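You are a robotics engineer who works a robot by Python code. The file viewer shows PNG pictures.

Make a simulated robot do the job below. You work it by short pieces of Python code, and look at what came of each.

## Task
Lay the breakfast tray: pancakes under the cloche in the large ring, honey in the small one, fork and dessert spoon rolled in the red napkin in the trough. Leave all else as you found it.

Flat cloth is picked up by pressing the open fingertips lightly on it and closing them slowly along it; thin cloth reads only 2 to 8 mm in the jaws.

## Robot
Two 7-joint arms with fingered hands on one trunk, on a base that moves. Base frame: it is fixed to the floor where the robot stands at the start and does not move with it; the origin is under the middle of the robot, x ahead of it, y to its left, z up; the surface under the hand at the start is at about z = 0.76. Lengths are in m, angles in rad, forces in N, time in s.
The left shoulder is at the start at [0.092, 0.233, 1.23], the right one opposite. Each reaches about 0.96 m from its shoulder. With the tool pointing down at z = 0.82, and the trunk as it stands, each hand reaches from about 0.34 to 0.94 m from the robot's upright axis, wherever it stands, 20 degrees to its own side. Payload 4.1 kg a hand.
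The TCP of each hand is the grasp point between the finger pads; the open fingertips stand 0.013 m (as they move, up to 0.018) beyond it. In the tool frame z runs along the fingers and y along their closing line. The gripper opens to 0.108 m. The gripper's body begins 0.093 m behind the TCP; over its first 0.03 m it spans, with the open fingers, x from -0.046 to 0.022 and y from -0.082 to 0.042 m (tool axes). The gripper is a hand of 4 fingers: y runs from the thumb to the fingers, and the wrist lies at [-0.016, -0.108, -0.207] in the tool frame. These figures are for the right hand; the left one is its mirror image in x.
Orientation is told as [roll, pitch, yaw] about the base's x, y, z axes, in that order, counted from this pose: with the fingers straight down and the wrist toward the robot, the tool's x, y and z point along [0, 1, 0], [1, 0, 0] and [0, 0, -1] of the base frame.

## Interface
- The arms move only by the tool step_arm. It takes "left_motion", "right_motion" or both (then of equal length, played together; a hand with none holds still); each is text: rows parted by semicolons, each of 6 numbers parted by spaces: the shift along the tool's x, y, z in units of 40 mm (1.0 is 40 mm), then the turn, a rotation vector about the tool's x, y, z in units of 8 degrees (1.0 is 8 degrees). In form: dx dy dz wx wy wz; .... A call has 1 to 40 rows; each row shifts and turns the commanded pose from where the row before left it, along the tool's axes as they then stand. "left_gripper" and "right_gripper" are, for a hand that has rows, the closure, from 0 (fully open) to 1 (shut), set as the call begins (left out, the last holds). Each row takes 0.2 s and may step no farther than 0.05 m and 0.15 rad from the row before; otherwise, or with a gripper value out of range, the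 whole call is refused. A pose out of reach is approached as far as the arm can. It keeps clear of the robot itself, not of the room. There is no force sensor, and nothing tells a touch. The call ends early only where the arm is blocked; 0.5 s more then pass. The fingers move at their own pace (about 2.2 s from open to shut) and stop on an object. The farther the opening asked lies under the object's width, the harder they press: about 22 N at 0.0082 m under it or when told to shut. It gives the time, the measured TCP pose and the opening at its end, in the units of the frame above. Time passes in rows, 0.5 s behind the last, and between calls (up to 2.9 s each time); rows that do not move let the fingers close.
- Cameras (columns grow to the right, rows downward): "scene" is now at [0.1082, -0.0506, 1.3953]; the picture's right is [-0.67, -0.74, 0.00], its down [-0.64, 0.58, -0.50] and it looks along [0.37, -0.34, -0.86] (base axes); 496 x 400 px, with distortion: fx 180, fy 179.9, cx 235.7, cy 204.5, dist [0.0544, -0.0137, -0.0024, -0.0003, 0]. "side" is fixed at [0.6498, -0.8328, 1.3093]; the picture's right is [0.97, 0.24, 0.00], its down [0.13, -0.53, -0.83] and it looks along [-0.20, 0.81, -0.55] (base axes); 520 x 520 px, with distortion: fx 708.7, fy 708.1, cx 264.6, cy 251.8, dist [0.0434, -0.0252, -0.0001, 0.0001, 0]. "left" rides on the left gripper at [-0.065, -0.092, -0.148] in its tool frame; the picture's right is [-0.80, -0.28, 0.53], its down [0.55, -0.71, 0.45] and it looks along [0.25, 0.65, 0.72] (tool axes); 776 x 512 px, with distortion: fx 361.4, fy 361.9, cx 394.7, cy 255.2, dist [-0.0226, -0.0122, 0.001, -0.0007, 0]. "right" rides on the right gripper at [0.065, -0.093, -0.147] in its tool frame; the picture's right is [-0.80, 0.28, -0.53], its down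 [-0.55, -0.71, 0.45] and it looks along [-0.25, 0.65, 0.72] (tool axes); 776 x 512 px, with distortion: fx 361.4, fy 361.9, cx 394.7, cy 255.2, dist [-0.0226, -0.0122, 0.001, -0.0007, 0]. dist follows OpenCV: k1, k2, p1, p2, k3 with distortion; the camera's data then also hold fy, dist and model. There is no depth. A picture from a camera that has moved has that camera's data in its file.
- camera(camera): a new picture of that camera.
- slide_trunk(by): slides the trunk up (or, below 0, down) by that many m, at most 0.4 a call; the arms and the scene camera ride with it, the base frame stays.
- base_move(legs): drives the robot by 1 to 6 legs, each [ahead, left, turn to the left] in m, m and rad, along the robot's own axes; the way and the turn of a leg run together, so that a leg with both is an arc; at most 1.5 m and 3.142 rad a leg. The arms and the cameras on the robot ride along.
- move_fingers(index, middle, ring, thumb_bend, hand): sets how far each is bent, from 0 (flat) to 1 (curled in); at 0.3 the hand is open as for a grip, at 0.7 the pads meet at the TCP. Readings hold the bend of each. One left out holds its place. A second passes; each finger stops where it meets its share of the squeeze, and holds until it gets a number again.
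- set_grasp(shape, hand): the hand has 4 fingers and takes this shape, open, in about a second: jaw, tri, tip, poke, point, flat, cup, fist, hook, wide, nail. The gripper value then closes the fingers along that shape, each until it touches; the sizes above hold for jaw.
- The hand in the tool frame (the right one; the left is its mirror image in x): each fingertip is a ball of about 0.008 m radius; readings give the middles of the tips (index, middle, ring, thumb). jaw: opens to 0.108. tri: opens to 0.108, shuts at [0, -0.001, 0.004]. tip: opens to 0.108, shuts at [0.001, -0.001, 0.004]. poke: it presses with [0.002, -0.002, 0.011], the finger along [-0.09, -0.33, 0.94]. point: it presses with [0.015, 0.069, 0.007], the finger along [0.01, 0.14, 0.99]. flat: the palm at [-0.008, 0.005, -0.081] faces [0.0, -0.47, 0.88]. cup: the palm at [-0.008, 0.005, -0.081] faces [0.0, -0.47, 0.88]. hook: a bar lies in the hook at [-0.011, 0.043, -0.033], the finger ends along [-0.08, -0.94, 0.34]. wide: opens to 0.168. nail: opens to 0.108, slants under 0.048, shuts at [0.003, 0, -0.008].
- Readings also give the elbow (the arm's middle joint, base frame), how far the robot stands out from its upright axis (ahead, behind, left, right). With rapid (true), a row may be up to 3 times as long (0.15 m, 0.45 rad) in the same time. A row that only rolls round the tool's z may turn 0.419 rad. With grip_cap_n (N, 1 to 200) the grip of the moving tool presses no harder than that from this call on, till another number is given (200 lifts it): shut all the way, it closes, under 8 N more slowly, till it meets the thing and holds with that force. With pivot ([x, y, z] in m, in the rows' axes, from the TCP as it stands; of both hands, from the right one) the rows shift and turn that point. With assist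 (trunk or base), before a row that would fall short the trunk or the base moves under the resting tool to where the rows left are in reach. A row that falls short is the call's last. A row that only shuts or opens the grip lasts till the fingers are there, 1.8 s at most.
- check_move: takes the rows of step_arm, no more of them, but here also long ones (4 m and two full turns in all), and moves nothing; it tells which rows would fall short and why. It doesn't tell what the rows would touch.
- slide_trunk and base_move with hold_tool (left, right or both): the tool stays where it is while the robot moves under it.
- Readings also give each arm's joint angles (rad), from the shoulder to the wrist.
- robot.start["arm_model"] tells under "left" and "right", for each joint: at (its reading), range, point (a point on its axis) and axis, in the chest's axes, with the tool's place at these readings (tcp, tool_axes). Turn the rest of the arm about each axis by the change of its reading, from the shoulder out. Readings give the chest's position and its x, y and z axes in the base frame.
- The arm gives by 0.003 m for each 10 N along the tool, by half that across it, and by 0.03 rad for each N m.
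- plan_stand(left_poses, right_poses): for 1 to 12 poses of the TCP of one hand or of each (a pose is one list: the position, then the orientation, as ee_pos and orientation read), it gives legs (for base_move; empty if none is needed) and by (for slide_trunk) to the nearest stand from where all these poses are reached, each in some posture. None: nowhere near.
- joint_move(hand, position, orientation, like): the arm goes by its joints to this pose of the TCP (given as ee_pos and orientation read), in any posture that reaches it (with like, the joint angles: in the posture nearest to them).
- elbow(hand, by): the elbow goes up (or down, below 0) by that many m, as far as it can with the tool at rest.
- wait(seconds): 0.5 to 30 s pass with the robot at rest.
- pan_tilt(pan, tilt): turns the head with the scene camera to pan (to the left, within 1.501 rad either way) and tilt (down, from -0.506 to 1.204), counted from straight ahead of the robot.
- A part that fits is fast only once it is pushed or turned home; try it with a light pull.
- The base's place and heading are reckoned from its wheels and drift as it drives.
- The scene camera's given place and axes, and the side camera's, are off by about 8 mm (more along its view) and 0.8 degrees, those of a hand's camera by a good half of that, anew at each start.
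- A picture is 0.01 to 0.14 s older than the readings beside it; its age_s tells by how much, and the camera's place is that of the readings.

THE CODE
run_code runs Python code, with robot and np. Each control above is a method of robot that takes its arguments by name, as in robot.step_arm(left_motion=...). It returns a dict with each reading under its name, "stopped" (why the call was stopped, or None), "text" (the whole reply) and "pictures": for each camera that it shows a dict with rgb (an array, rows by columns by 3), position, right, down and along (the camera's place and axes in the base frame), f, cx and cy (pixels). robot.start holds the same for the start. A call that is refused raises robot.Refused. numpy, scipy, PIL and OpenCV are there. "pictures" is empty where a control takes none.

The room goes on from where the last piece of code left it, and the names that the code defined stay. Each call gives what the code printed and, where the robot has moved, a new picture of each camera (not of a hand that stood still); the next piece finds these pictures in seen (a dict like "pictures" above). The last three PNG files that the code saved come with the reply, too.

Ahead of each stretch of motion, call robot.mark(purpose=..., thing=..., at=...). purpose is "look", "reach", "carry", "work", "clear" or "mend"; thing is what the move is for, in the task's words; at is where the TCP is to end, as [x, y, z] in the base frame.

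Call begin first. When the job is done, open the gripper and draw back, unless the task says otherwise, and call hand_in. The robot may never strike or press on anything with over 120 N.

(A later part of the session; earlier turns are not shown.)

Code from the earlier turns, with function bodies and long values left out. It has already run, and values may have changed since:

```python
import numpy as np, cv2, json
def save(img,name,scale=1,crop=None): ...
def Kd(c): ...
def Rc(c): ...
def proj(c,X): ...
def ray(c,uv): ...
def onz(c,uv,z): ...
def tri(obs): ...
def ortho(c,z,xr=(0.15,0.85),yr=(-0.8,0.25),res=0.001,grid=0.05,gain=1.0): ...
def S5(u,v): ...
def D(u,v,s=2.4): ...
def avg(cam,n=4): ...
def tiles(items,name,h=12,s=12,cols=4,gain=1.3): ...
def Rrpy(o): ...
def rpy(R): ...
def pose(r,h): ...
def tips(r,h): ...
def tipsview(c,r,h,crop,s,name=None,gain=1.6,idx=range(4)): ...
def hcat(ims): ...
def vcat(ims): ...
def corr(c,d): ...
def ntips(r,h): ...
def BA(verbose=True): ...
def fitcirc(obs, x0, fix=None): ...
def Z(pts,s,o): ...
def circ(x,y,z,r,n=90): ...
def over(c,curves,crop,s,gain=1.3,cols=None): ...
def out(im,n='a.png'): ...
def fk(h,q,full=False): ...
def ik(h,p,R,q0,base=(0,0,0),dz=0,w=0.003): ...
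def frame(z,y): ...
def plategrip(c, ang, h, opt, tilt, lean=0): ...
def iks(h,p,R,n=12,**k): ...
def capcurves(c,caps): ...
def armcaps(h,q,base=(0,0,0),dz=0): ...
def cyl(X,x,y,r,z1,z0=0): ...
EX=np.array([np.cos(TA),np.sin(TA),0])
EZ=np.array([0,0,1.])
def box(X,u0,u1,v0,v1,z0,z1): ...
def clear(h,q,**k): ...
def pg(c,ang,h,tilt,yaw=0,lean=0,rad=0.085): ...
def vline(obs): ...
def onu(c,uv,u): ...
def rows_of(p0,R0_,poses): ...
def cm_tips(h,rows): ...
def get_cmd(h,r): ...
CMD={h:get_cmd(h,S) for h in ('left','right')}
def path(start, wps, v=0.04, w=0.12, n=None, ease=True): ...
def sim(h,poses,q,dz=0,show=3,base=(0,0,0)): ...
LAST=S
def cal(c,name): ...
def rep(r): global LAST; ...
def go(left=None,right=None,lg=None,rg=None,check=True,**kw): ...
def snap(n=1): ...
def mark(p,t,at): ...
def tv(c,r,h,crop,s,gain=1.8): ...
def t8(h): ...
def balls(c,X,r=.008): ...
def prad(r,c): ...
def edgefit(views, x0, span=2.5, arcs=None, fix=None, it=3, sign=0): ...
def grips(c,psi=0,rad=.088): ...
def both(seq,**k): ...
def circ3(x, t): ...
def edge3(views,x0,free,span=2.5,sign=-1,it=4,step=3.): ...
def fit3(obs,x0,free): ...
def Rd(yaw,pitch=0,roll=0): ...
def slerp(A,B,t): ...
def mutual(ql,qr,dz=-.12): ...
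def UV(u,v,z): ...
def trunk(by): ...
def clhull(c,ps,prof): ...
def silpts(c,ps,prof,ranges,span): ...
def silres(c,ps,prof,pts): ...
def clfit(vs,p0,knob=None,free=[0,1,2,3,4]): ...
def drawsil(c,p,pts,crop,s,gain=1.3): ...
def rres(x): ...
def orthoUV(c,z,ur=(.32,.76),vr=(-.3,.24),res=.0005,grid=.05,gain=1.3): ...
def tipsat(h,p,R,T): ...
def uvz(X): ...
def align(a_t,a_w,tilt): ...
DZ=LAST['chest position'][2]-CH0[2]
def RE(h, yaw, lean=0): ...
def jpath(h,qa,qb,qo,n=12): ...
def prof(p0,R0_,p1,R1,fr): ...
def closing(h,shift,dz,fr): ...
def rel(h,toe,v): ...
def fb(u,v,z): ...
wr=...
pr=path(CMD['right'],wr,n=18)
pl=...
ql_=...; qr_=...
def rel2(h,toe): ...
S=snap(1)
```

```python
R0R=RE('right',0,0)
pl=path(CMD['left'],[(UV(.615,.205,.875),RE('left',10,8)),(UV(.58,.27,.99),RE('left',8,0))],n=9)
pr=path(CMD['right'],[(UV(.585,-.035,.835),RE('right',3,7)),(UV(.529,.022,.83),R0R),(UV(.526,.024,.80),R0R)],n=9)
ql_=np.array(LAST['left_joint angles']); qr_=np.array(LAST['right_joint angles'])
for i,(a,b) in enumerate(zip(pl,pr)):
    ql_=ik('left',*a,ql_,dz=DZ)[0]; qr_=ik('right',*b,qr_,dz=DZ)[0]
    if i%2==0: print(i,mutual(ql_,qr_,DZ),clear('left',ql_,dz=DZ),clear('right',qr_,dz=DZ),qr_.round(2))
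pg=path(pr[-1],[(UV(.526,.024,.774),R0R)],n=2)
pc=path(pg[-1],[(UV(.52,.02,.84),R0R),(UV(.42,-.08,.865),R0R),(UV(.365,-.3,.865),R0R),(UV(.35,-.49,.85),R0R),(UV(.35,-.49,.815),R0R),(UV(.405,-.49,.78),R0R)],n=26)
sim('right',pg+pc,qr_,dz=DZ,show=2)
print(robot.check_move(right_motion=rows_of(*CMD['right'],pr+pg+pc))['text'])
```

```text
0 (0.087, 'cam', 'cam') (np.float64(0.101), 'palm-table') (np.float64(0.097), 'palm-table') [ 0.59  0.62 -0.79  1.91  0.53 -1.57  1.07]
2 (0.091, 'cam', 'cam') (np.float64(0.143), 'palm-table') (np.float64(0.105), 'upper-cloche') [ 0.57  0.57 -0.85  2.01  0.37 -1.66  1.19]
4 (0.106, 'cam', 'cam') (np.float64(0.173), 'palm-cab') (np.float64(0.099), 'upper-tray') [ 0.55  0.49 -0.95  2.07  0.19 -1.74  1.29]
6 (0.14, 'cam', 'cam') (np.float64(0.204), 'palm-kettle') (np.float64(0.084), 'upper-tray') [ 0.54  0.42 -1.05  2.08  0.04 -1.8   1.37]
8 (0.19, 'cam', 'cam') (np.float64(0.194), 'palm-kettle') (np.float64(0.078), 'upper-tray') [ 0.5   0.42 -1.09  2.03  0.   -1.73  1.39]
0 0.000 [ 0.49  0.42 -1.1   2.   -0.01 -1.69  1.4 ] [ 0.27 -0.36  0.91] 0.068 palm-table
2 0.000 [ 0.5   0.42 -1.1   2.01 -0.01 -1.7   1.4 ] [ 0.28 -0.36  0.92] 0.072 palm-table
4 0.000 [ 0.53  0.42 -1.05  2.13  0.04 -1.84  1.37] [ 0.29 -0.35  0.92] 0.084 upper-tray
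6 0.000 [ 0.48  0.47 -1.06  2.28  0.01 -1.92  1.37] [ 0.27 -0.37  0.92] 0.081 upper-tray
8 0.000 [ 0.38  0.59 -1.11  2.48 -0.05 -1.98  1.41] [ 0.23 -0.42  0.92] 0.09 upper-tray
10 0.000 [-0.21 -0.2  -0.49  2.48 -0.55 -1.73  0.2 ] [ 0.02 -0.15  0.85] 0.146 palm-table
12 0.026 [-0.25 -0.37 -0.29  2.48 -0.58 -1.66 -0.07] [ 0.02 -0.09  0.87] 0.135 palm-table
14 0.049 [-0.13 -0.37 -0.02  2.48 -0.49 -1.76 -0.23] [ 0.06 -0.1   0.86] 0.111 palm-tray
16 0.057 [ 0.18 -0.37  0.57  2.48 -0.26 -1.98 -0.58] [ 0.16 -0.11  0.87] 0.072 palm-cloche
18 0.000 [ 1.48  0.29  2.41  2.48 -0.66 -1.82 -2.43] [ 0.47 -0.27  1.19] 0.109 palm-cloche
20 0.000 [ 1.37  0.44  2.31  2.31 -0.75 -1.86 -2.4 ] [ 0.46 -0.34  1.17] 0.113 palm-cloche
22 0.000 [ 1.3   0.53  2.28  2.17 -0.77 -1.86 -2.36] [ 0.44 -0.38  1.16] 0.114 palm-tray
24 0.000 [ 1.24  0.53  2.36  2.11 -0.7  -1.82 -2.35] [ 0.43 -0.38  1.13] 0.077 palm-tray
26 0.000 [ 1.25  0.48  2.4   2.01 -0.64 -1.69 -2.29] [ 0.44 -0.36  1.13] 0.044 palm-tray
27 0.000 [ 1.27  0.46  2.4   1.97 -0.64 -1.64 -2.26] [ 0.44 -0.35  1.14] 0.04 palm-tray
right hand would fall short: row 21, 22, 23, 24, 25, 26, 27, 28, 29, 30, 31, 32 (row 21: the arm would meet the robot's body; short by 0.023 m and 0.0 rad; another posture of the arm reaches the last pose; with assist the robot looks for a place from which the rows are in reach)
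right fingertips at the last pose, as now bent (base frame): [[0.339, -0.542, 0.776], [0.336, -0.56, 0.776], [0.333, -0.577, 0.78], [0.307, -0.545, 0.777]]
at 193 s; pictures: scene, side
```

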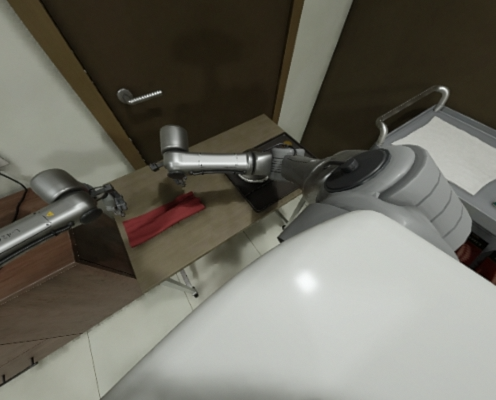

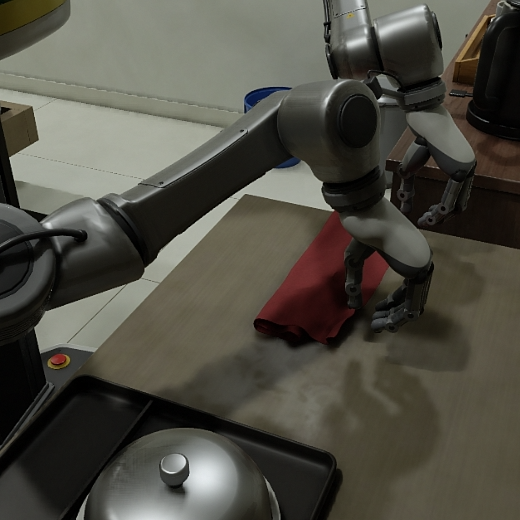

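```python
pc=path(pg[-1],[(UV(.52,.02,.84),R0R),(UV(.43,-.08,.855),R0R),(UV(.385,-.3,.855),R0R),(UV(.355,-.49,.845),R0R),(UV(.355,-.49,.815),R0R),(UV(.405,-.49,.78),R0R)],n=26)
for up in (.10,.15,.19):
    print('up',up)
    q=np.array(LAST['right_joint angles'])
    for k in np.linspace(0,up,5): q=ik('right',*CMD['right'],q,dz=DZ+k)[0]
    for p_ in pr: q=ik('right',*p_,q,dz=DZ+up)[0]
    sim('right',pg+pc,q,dz=DZ+up,show=3)
```

```text
up 0.1
0 0.000 [ 0.36  0.36 -1.1   1.74 -0.15 -1.43  1.39] [ 0.23 -0.34  0.98] 0.068 palm-table
3 0.000 [ 0.38  0.37 -1.08  1.84 -0.13 -1.52  1.36] [ 0.23 -0.34  0.99] 0.102 palm-table
6 0.000 [ 0.31  0.44 -1.08  2.04 -0.15 -1.62  1.34] [ 0.21 -0.37  0.99] 0.131 palm-table
9 0.000 [ 0.13  0.63 -1.09  2.26 -0.24 -1.6   1.36] [ 0.14 -0.44  1.  ] 0.136 palm-table
12 0.000 [-0.01  0.85 -1.02  2.36 -0.24 -1.44  1.39] [ 0.08 -0.51  1.05] 0.136 palm-table
15 0.000 [-0.19  1.11 -0.9   2.38 -0.23 -1.18  1.47] [ 0.03 -0.57  1.13] 0.113 palm-cloche
18 0.000 [-0.43  1.35 -0.72  2.29 -0.28 -0.85  1.63] [-0.01 -0.61  1.23] 0.091 palm-cloche
21 0.000 [-0.77  1.43 -0.39  2.08 -0.42 -0.47  1.81] [-0.05 -0.61  1.29] 0.107 palm-cloche
24 0.000 [-0.77  1.34 -0.37  1.93 -0.47 -0.34  1.79] [-0.07 -0.6   1.26] 0.08 palm-tray
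27 0.000 [-0.5   1.3  -0.56  1.79 -0.37 -0.34  1.73] [-0.02 -0.6   1.22] 0.04 palm-tray
up 0.15
0 0.000 [ 0.32  0.31 -1.09  1.59 -0.22 -1.3   1.41] [ 0.21 -0.33  1.02] 0.068 palm-table
3 0.000 [ 0.32  0.33 -1.07  1.7  -0.19 -1.39  1.37] [ 0.21 -0.33  1.03] 0.102 palm-table
6 0.000 [ 0.25  0.41 -1.07  1.9  -0.22 -1.48  1.35] [ 0.18 -0.36  1.03] 0.131 palm-table
9 0.000 [ 0.07  0.6  -1.08  2.12 -0.29 -1.46  1.36] [ 0.11 -0.43  1.04] 0.136 palm-table
12 0.000 [-0.06  0.81 -1.02  2.21 -0.3  -1.31  1.4 ] [ 0.06 -0.5   1.09] 0.136 palm-table
15 0.000 [-0.21  1.03 -0.92  2.22 -0.29 -1.09  1.48] [ 0.02 -0.56  1.16] 0.113 palm-cloche
18 0.000 [-0.4   1.23 -0.77  2.15 -0.34 -0.8   1.62] [-0.01 -0.59  1.24] 0.091 palm-cloche
21 0.000 [-0.65  1.31 -0.5   1.95 -0.45 -0.45  1.76] [-0.05 -0.6   1.29] 0.107 palm-cloche
24 0.000 [-0.66  1.22 -0.45  1.8  -0.51 -0.31  1.75] [-0.07 -0.58  1.26] 0.08 palm-tray
27 0.000 [-0.43  1.17 -0.6   1.64 -0.44 -0.28  1.7 ] [-0.03 -0.58  1.22] 0.04 palm-tray
up 0.19
0 0.000 [ 0.29  0.27 -1.08  1.45 -0.27 -1.18  1.43] [ 0.2  -0.31  1.06] 0.068 palm-table
3 0.000 [ 0.29  0.3  -1.07  1.57 -0.24 -1.28  1.38] [ 0.2  -0.32  1.06] 0.102 palm-table
6 0.000 [ 0.21  0.38 -1.06  1.79 -0.26 -1.37  1.36] [ 0.17 -0.35  1.06] 0.131 palm-table
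9 0.000 [ 0.03  0.57 -1.07  2.   -0.34 -1.34  1.38] [ 0.1  -0.42  1.08] 0.136 palm-table
12 0.000 [-0.09  0.76 -1.01  2.08 -0.34 -1.21  1.42] [ 0.05 -0.49  1.12] 0.136 palm-table
15 0.000 [-0.22  0.97 -0.92  2.1  -0.34 -1.01  1.49] [ 0.02 -0.54  1.18] 0.113 palm-cloche
18 0.000 [-0.38  1.14 -0.79  2.03 -0.39 -0.74  1.61] [-0.02 -0.58  1.24] 0.091 palm-cloche
21 0.000 [-0.58  1.21 -0.55  1.84 -0.49 -0.41  1.73] [-0.06 -0.58  1.29] 0.107 palm-cloche
24 0.000 [-0.59  1.11 -0.48  1.68 -0.55 -0.26  1.71] [-0.07 -0.57  1.26] 0.08 palm-tray
27 0.000 [-0.39  1.06 -0.6   1.5  -0.49 -0.22  1.68] [-0.03 -0.56  1.22] 0.04 palm-tray
at 193 s; pictures: none, as the robot has not moved
```

```python
c=S['scene']
for n,uv in (('handle far top',(437,89)),('handle near top',(381,121)),('handle near foot',(381,143)),('handle far foot',(437,110)),('cart top near',(470,200)),('cart near edge',(440,172))):
    print(n,[np.round(onz(c,uv,z)[0],2).tolist() for z in (.7,.85,1.0,1.1)])
def elb(q,dz): 
    C=armcaps('right',q,dz=dz); return [np.linspace(a,b,15) for a,b,r_ in C.values()]
out(over(c,elb(np.array([-.77,1.34,-.37,1.93,-.47,-.34,1.79]),DZ+.1),(0,0,496,400),3,gain=1.5),'a.png')
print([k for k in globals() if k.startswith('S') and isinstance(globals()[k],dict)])
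```

```text
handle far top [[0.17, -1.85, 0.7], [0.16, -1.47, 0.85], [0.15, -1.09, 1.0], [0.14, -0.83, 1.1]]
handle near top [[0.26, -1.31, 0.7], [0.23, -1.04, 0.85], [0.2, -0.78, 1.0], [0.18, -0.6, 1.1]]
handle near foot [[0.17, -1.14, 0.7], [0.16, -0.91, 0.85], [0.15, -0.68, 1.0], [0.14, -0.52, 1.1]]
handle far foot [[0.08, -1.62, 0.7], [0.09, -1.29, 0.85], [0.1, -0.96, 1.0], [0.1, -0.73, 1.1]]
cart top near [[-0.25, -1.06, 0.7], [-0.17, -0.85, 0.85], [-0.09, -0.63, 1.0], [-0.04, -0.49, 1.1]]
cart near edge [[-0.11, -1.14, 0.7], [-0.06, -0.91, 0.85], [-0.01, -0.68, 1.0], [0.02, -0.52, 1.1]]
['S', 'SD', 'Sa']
at 193 s; pictures: a.png
```

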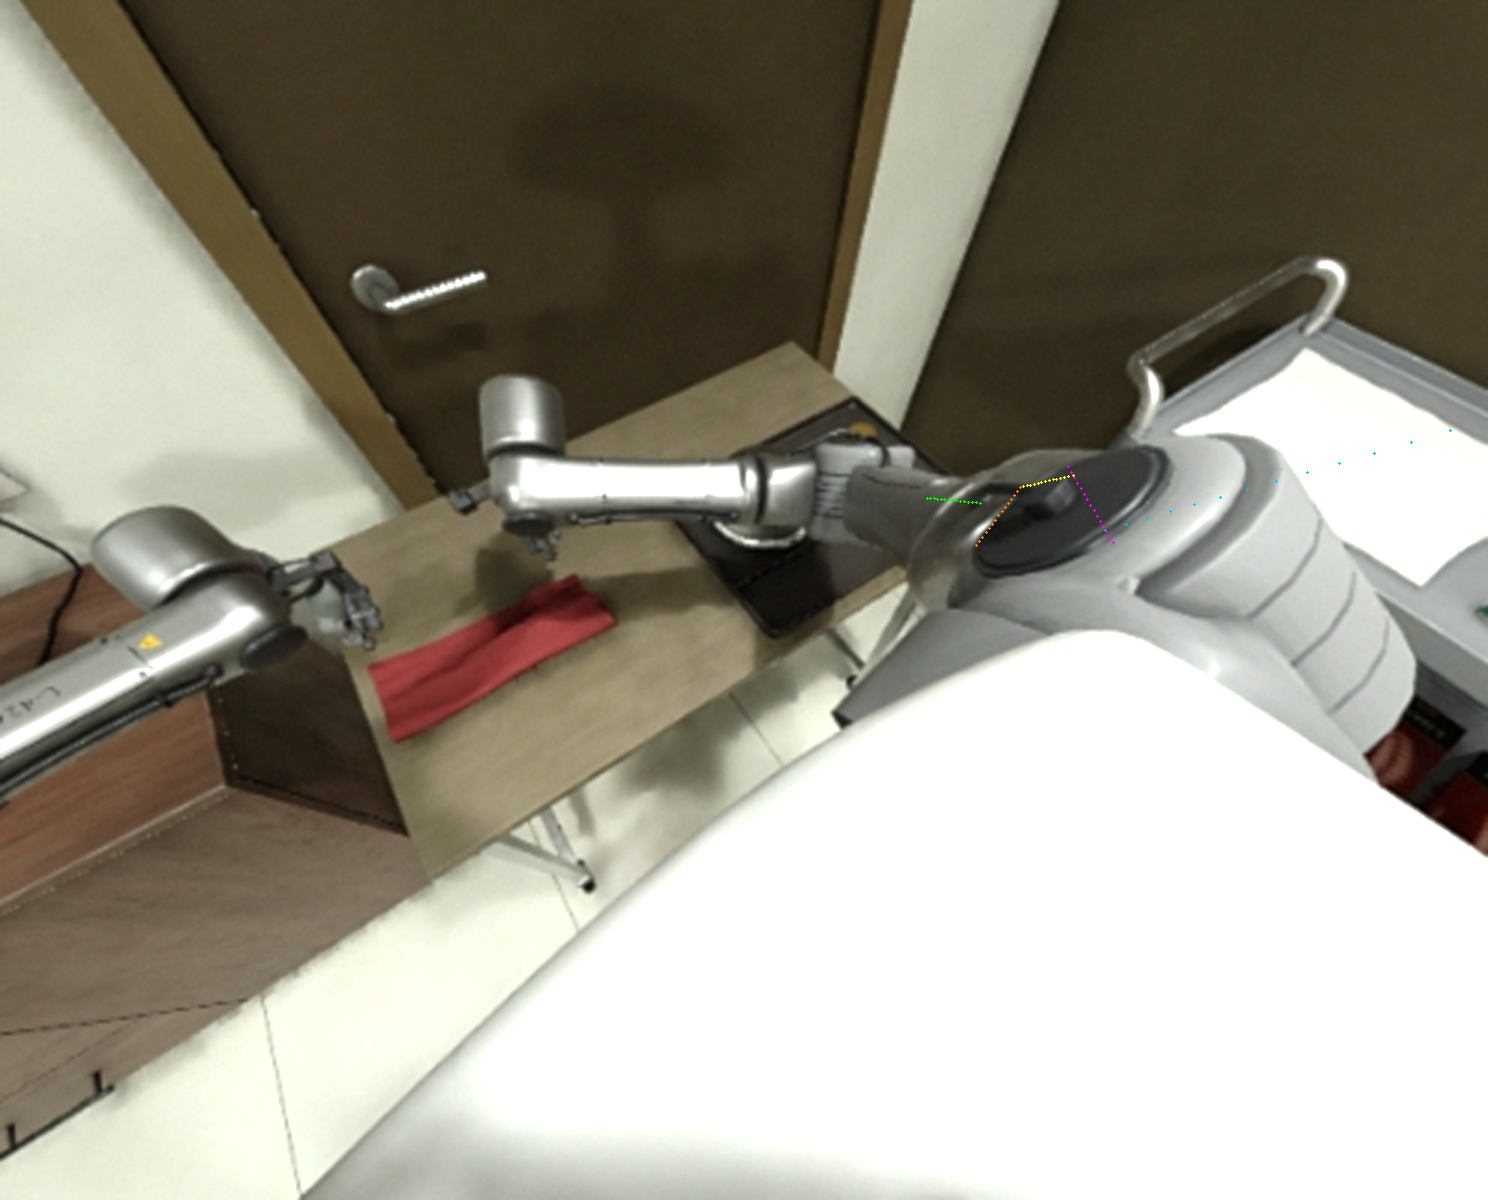

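```python
mark('reach','napkin roll with fork and spoon',UV(.526,.024,.774))
pl=path(CMD['left'],[(UV(.615,.205,.865),RE('left',10,8)),(UV(.575,.27,.95),RE('left',8,0))],n=9)
r=go(pl,pr,rg=.28,grip_cap_n=200)
print(np.array([uvz(t) for t in tips(r,'right')]).round(4))
S=snap(1)
out(hcat([over(S['right'],[],(0,0,600,512),1.7,gain=1.5),over(S['side'],[],(230,180,430,380),4.5,gain=1.7)]),'a.png')
out(hcat([orthoUV(S['right'],.765,ur=(.44,.66),vr=(-.14,.22),res=.0004,grid=.02,gain=1.5),orthoUV(S['side'],.765,ur=(.44,.66),vr=(-.14,.22),res=.0004,grid=.02,gain=1.9)]),'b.png')
```

```text
t 196.4 stopped None chest [0.0053, -0.0003, 1.2192]
left [0.6097 0.1769 0.9486] err [-0.8  1.2 -1.4] rot [-0.001  0.004  0.003] w 0.016 bend [0.65, 0.65, 0.65, 0.64] q [ 1.12  1.13 -1.35  2.2   0.71 -1.08  1.25] 0.198 palm-kettle
right [ 0.5221 -0.0602  0.8   ] err [-1.1 -0.7 -0. ] rot [ 0.001  0.001 -0.   ] w 0.0792 bend [0.42, 0.42, 0.41, 0.4] q [ 0.5   0.43 -1.09  2.05  0.   -1.74  1.4 ] 0.077 upper-tray
[[ 0.5717  0.0313  0.7959]
 [ 0.5711  0.013   0.7962]
 [ 0.5717 -0.0035  0.8   ]
 [ 0.4786  0.0183  0.7966]]
at 196 s; pictures: scene, right, left, side, a.png, b.png
```

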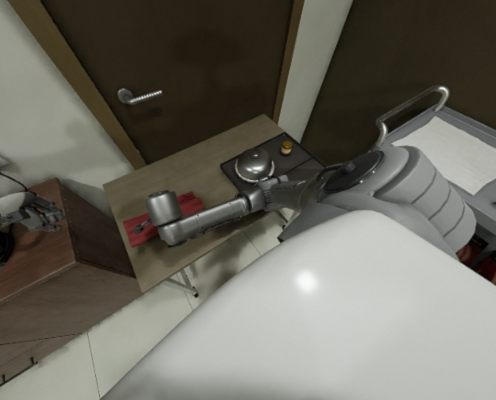

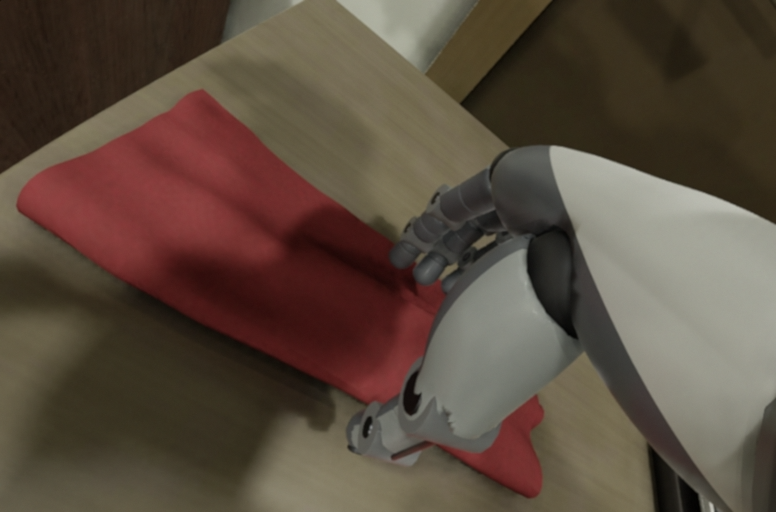

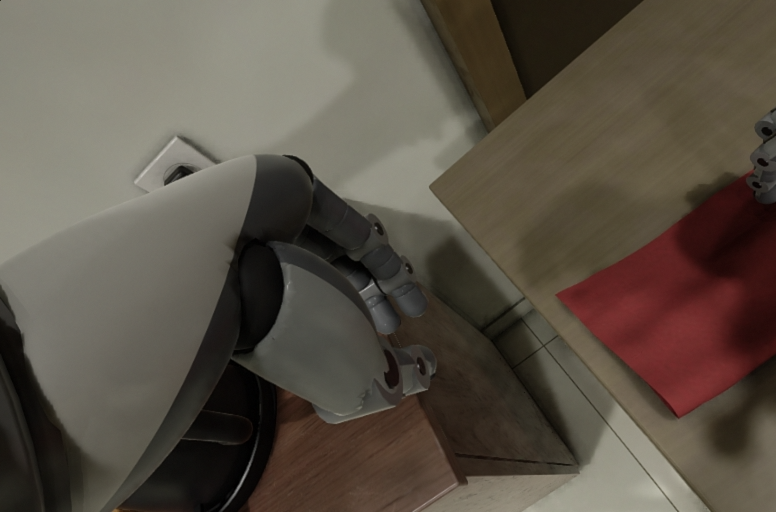

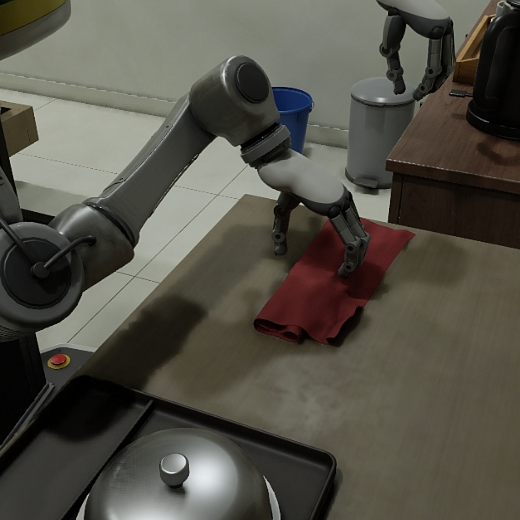

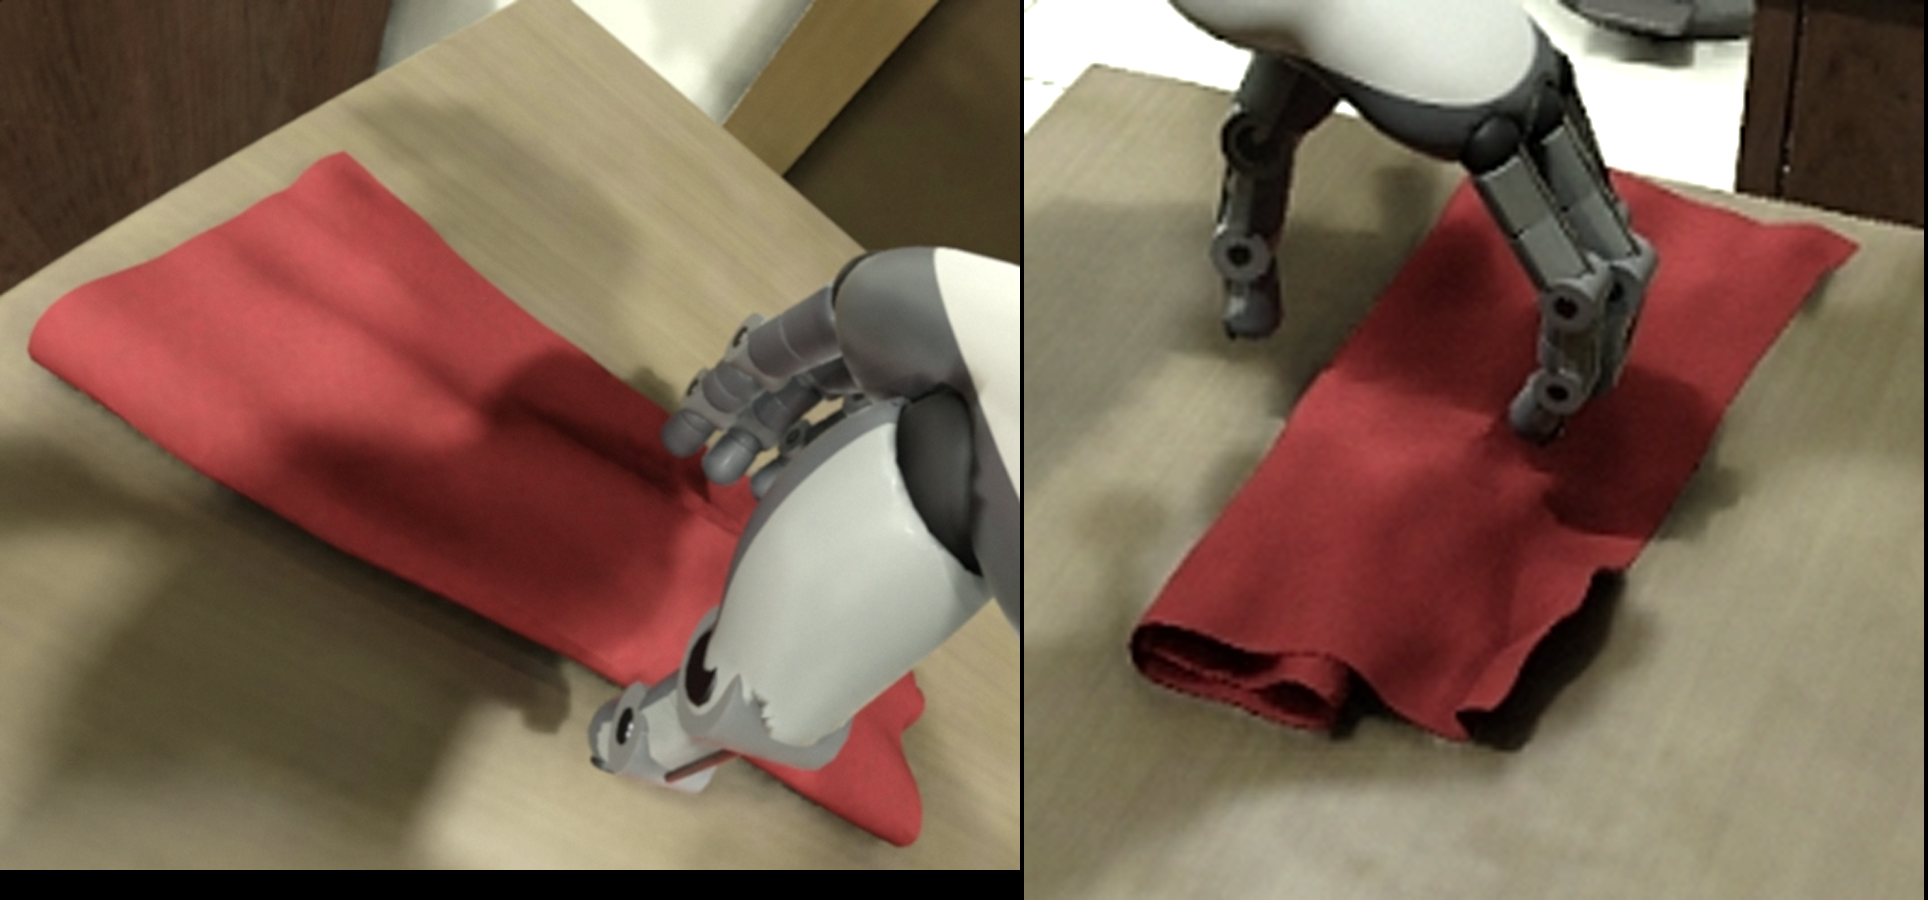

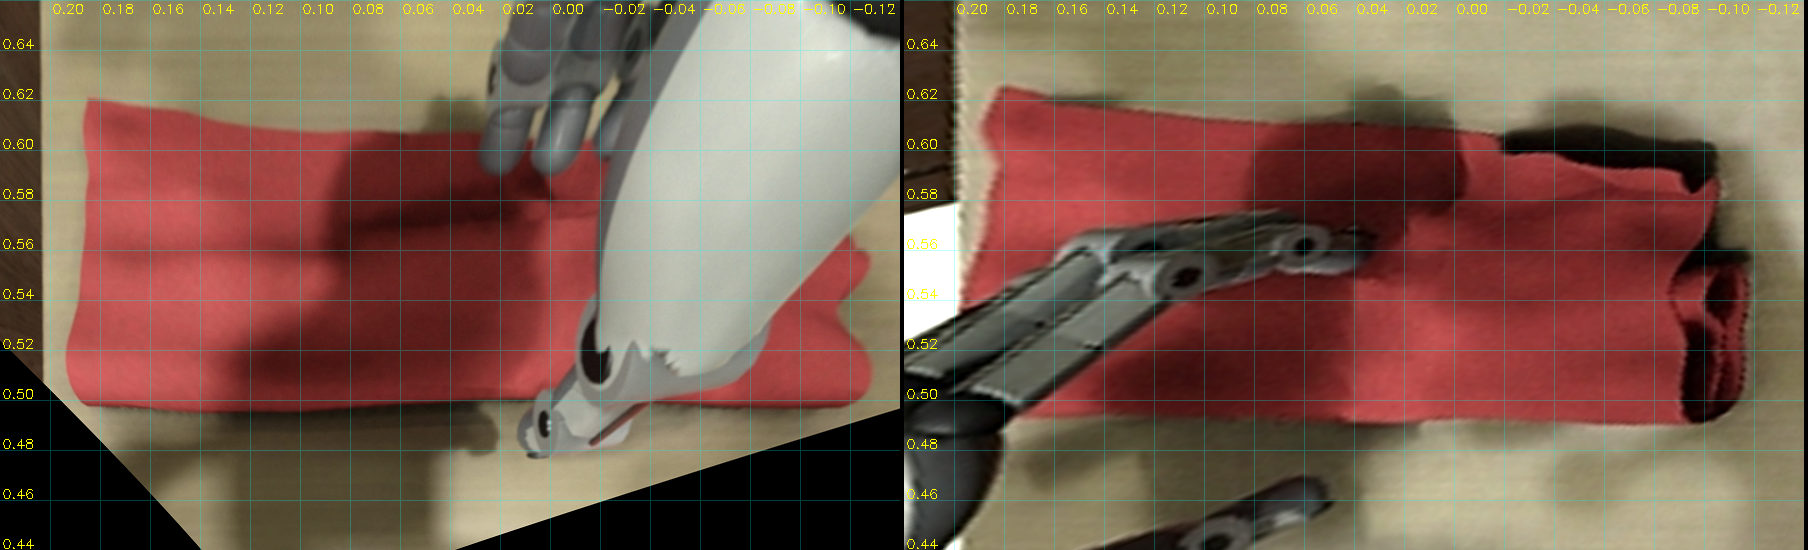

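```python
r=go(right=path(CMD['right'],[(UV(.5275,.033,.788),R0R),(UV(.5275,.0345,.7742),R0R)],n=4))
r=go(right=[CMD['right']]*11,rg=1,grip_cap_n=7)
print(np.array([uvz(t) for t in tips(r,'right')]).round(4))
S=snap(1)
out(hcat([over(S['right'],[],(0,0,600,512),1.7,gain=1.5),over(S['side'],[],(230,180,430,380),4.5,gain=1.7)]),'a.png')
out(over(S['left'],[],(520,130,776,430),3.2,gain=1.9),'b.png')
```

```text
t 197.5 stopped None chest [0.0053, -0.0003, 1.2197]
left [0.6097 0.1768 0.9486] err [-0.8  1.1 -1.4] rot [-0.001  0.004  0.003] w 0.016 bend [0.65, 0.65, 0.65, 0.64] q [ 1.12  1.13 -1.35  2.2   0.71 -1.08  1.25] 0.198 palm-kettle
right [ 0.5261 -0.0486  0.7737] err [-0.2  0.8 -0.5] rot [ 0.     0.001 -0.   ] w 0.0792 bend [0.42, 0.42, 0.41, 0.4] q [ 0.5   0.41 -1.12  1.97 -0.02 -1.68  1.42] 0.059 palm-table
t 201.2 stopped None chest [0.0052, -0.0002, 1.2197]
left [0.6097 0.1769 0.9486] err [-0.8  1.2 -1.4] rot [-0.001  0.004  0.003] w 0.016 bend [0.65, 0.65, 0.65, 0.64] q [ 1.12  1.13 -1.35  2.2   0.71 -1.08  1.25] 0.198 palm-kettle
right [ 0.5263 -0.0487  0.7737] err [-0.   0.7 -0.5] rot [ 0.001  0.001 -0.   ] w 0.0003 bend [0.7, 0.71, 0.71, 0.69] q [ 0.5   0.41 -1.12  1.97 -0.02 -1.68  1.42] 0.06 palm-table
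[[0.5283 0.0436 0.7702]
 [0.5283 0.025  0.7693]
 [0.5293 0.0072 0.772 ]
 [0.5121 0.0353 0.7704]]
at 201 s; pictures: scene, right, side, a.png, b.png
```

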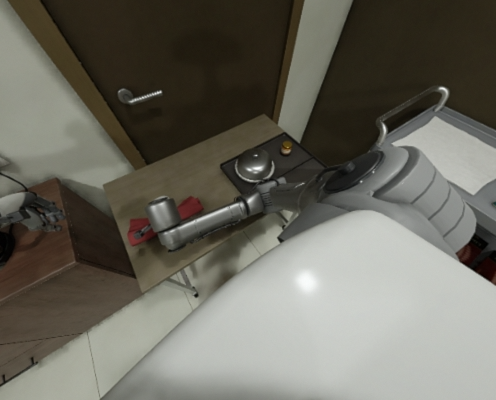

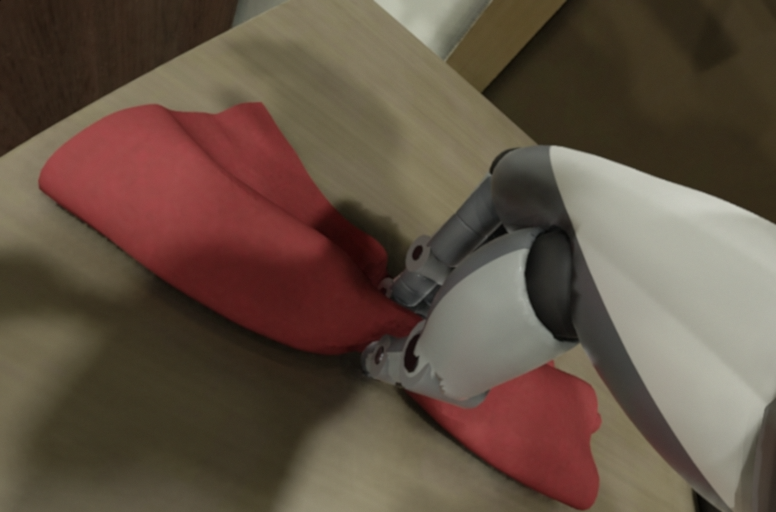

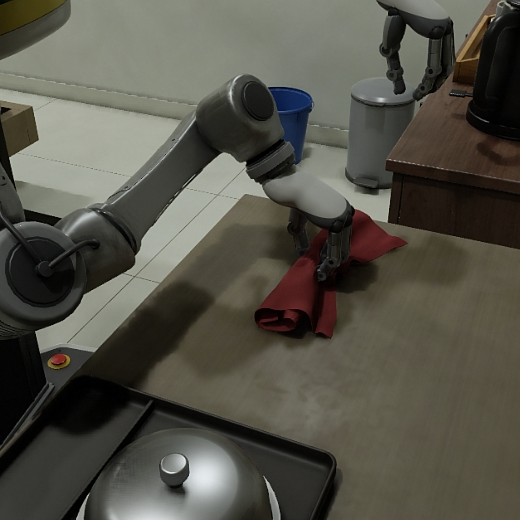

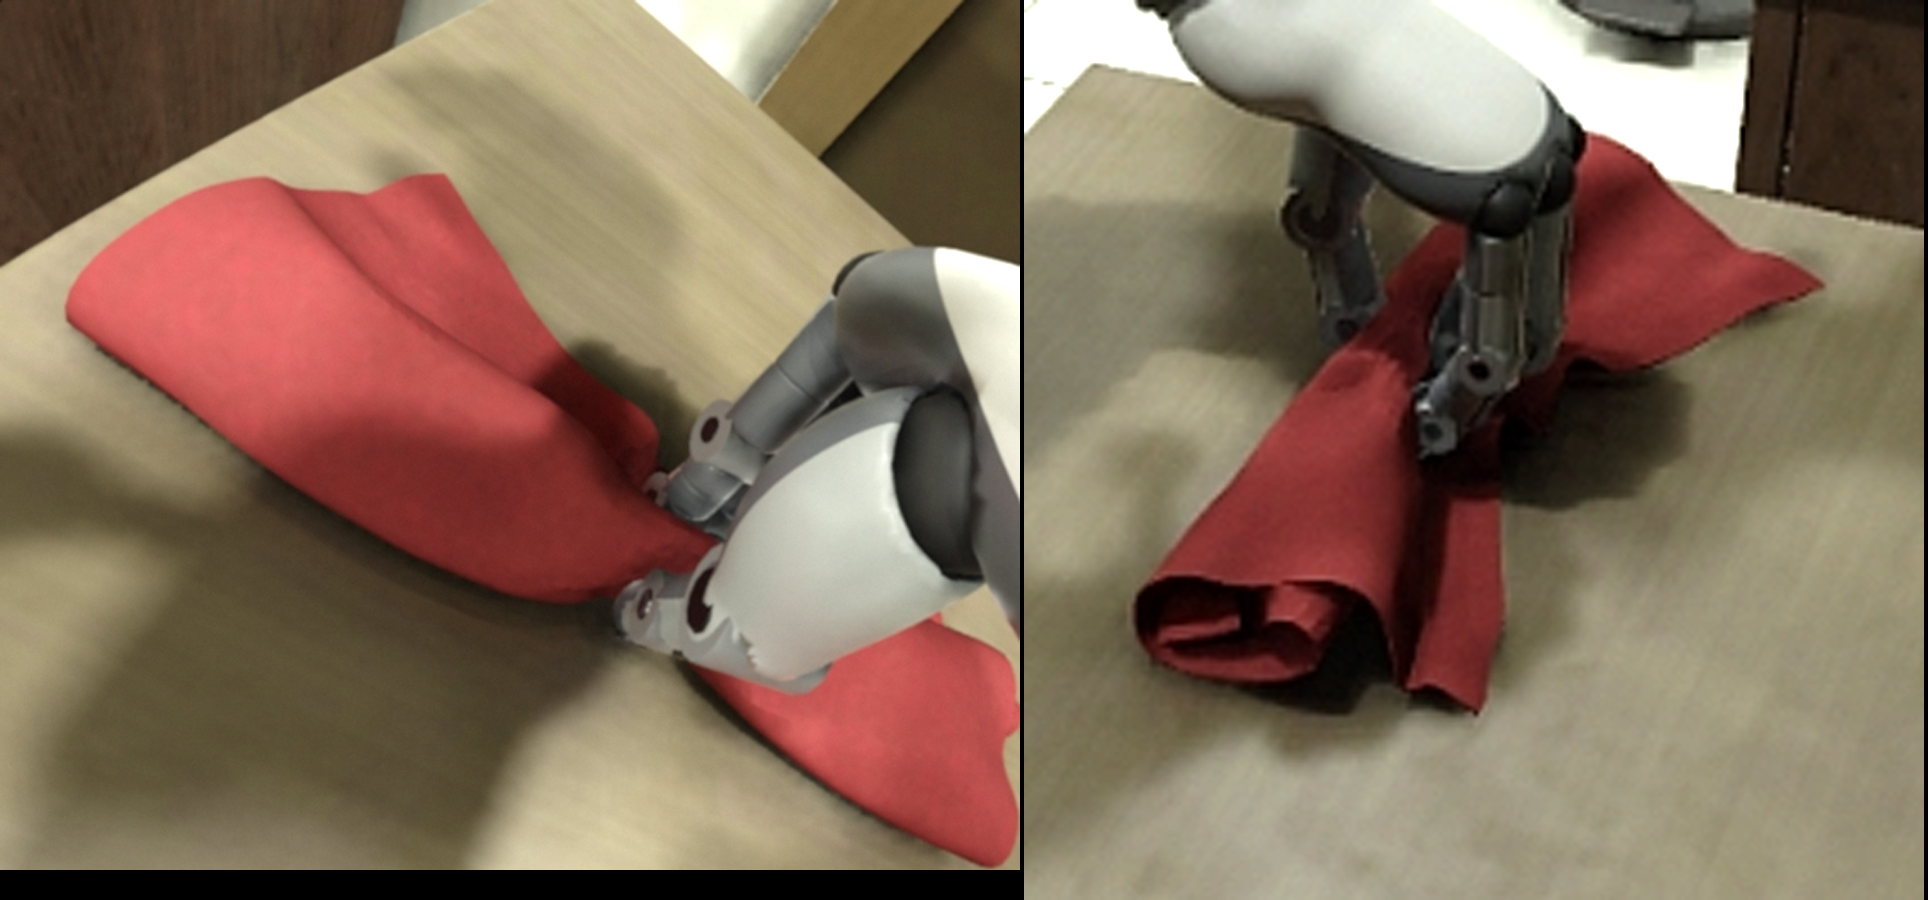

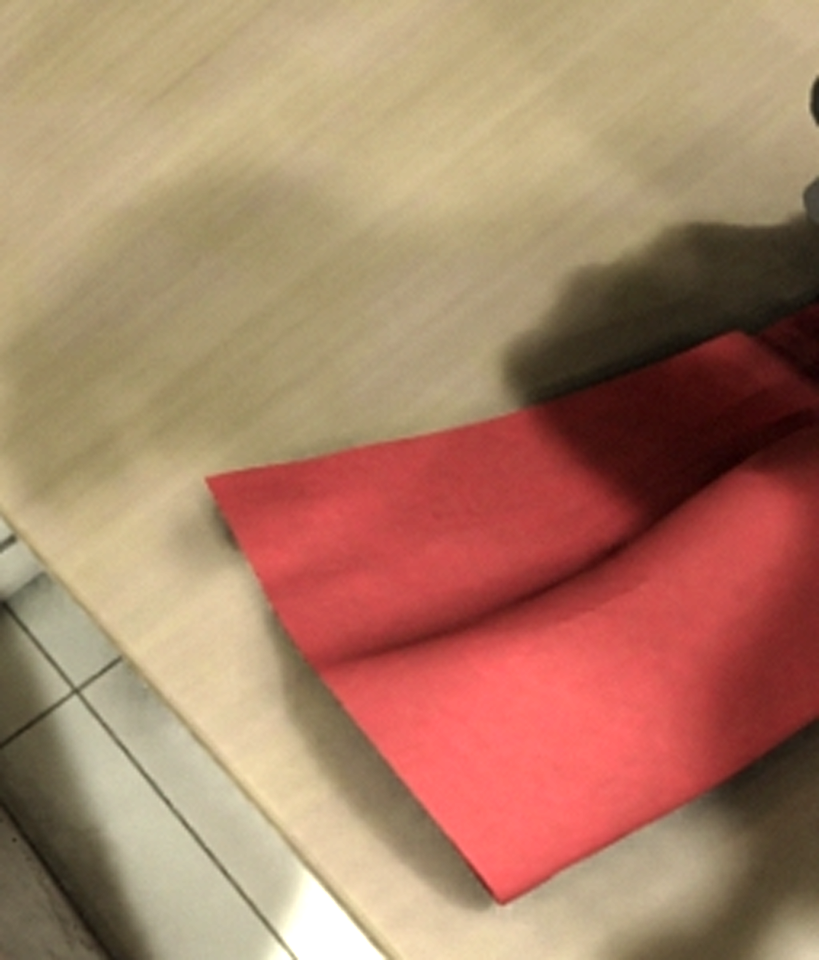

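```python
mark('carry','napkin roll with fork and spoon',UV(.405,-.48,.78))
r=go(right=path(CMD['right'],[(UV(.5255,.0335,.81),R0R)],n=6))
S=snap(1)
out(hcat([over(S['right'],[],(0,0,660,512),1.6,gain=1.5),over(S['side'],[],(230,170,430,370),4.5,gain=1.7)]),'a.png')
out(hcat([over(S['left'],[],(520,130,776,430),3,gain=1.9),over(S['scene'],[],(110,170,230,270),9,gain=1.6)]),'b.png')
```

```text
t 202.9 stopped None chest [0.0052, 0.0019, 1.2217]
left [0.6098 0.1769 0.9485] err [-0.7  1.2 -1.5] rot [-0.001  0.004  0.003] w 0.016 bend [0.65, 0.65, 0.65, 0.64] q [ 1.11  1.13 -1.35  2.2   0.71 -1.08  1.25] 0.198 palm-kettle
right [ 0.5244 -0.0494  0.8096] err [ 0.2  0.6 -0.4] rot [ 0.001  0.001 -0.   ] w 0.0003 bend [0.71, 0.71, 0.71, 0.68] q [ 0.53  0.41 -1.09  2.05  0.02 -1.77  1.4 ] 0.082 upper-tray
at 203 s; pictures: scene, right, side, a.png, b.png
```

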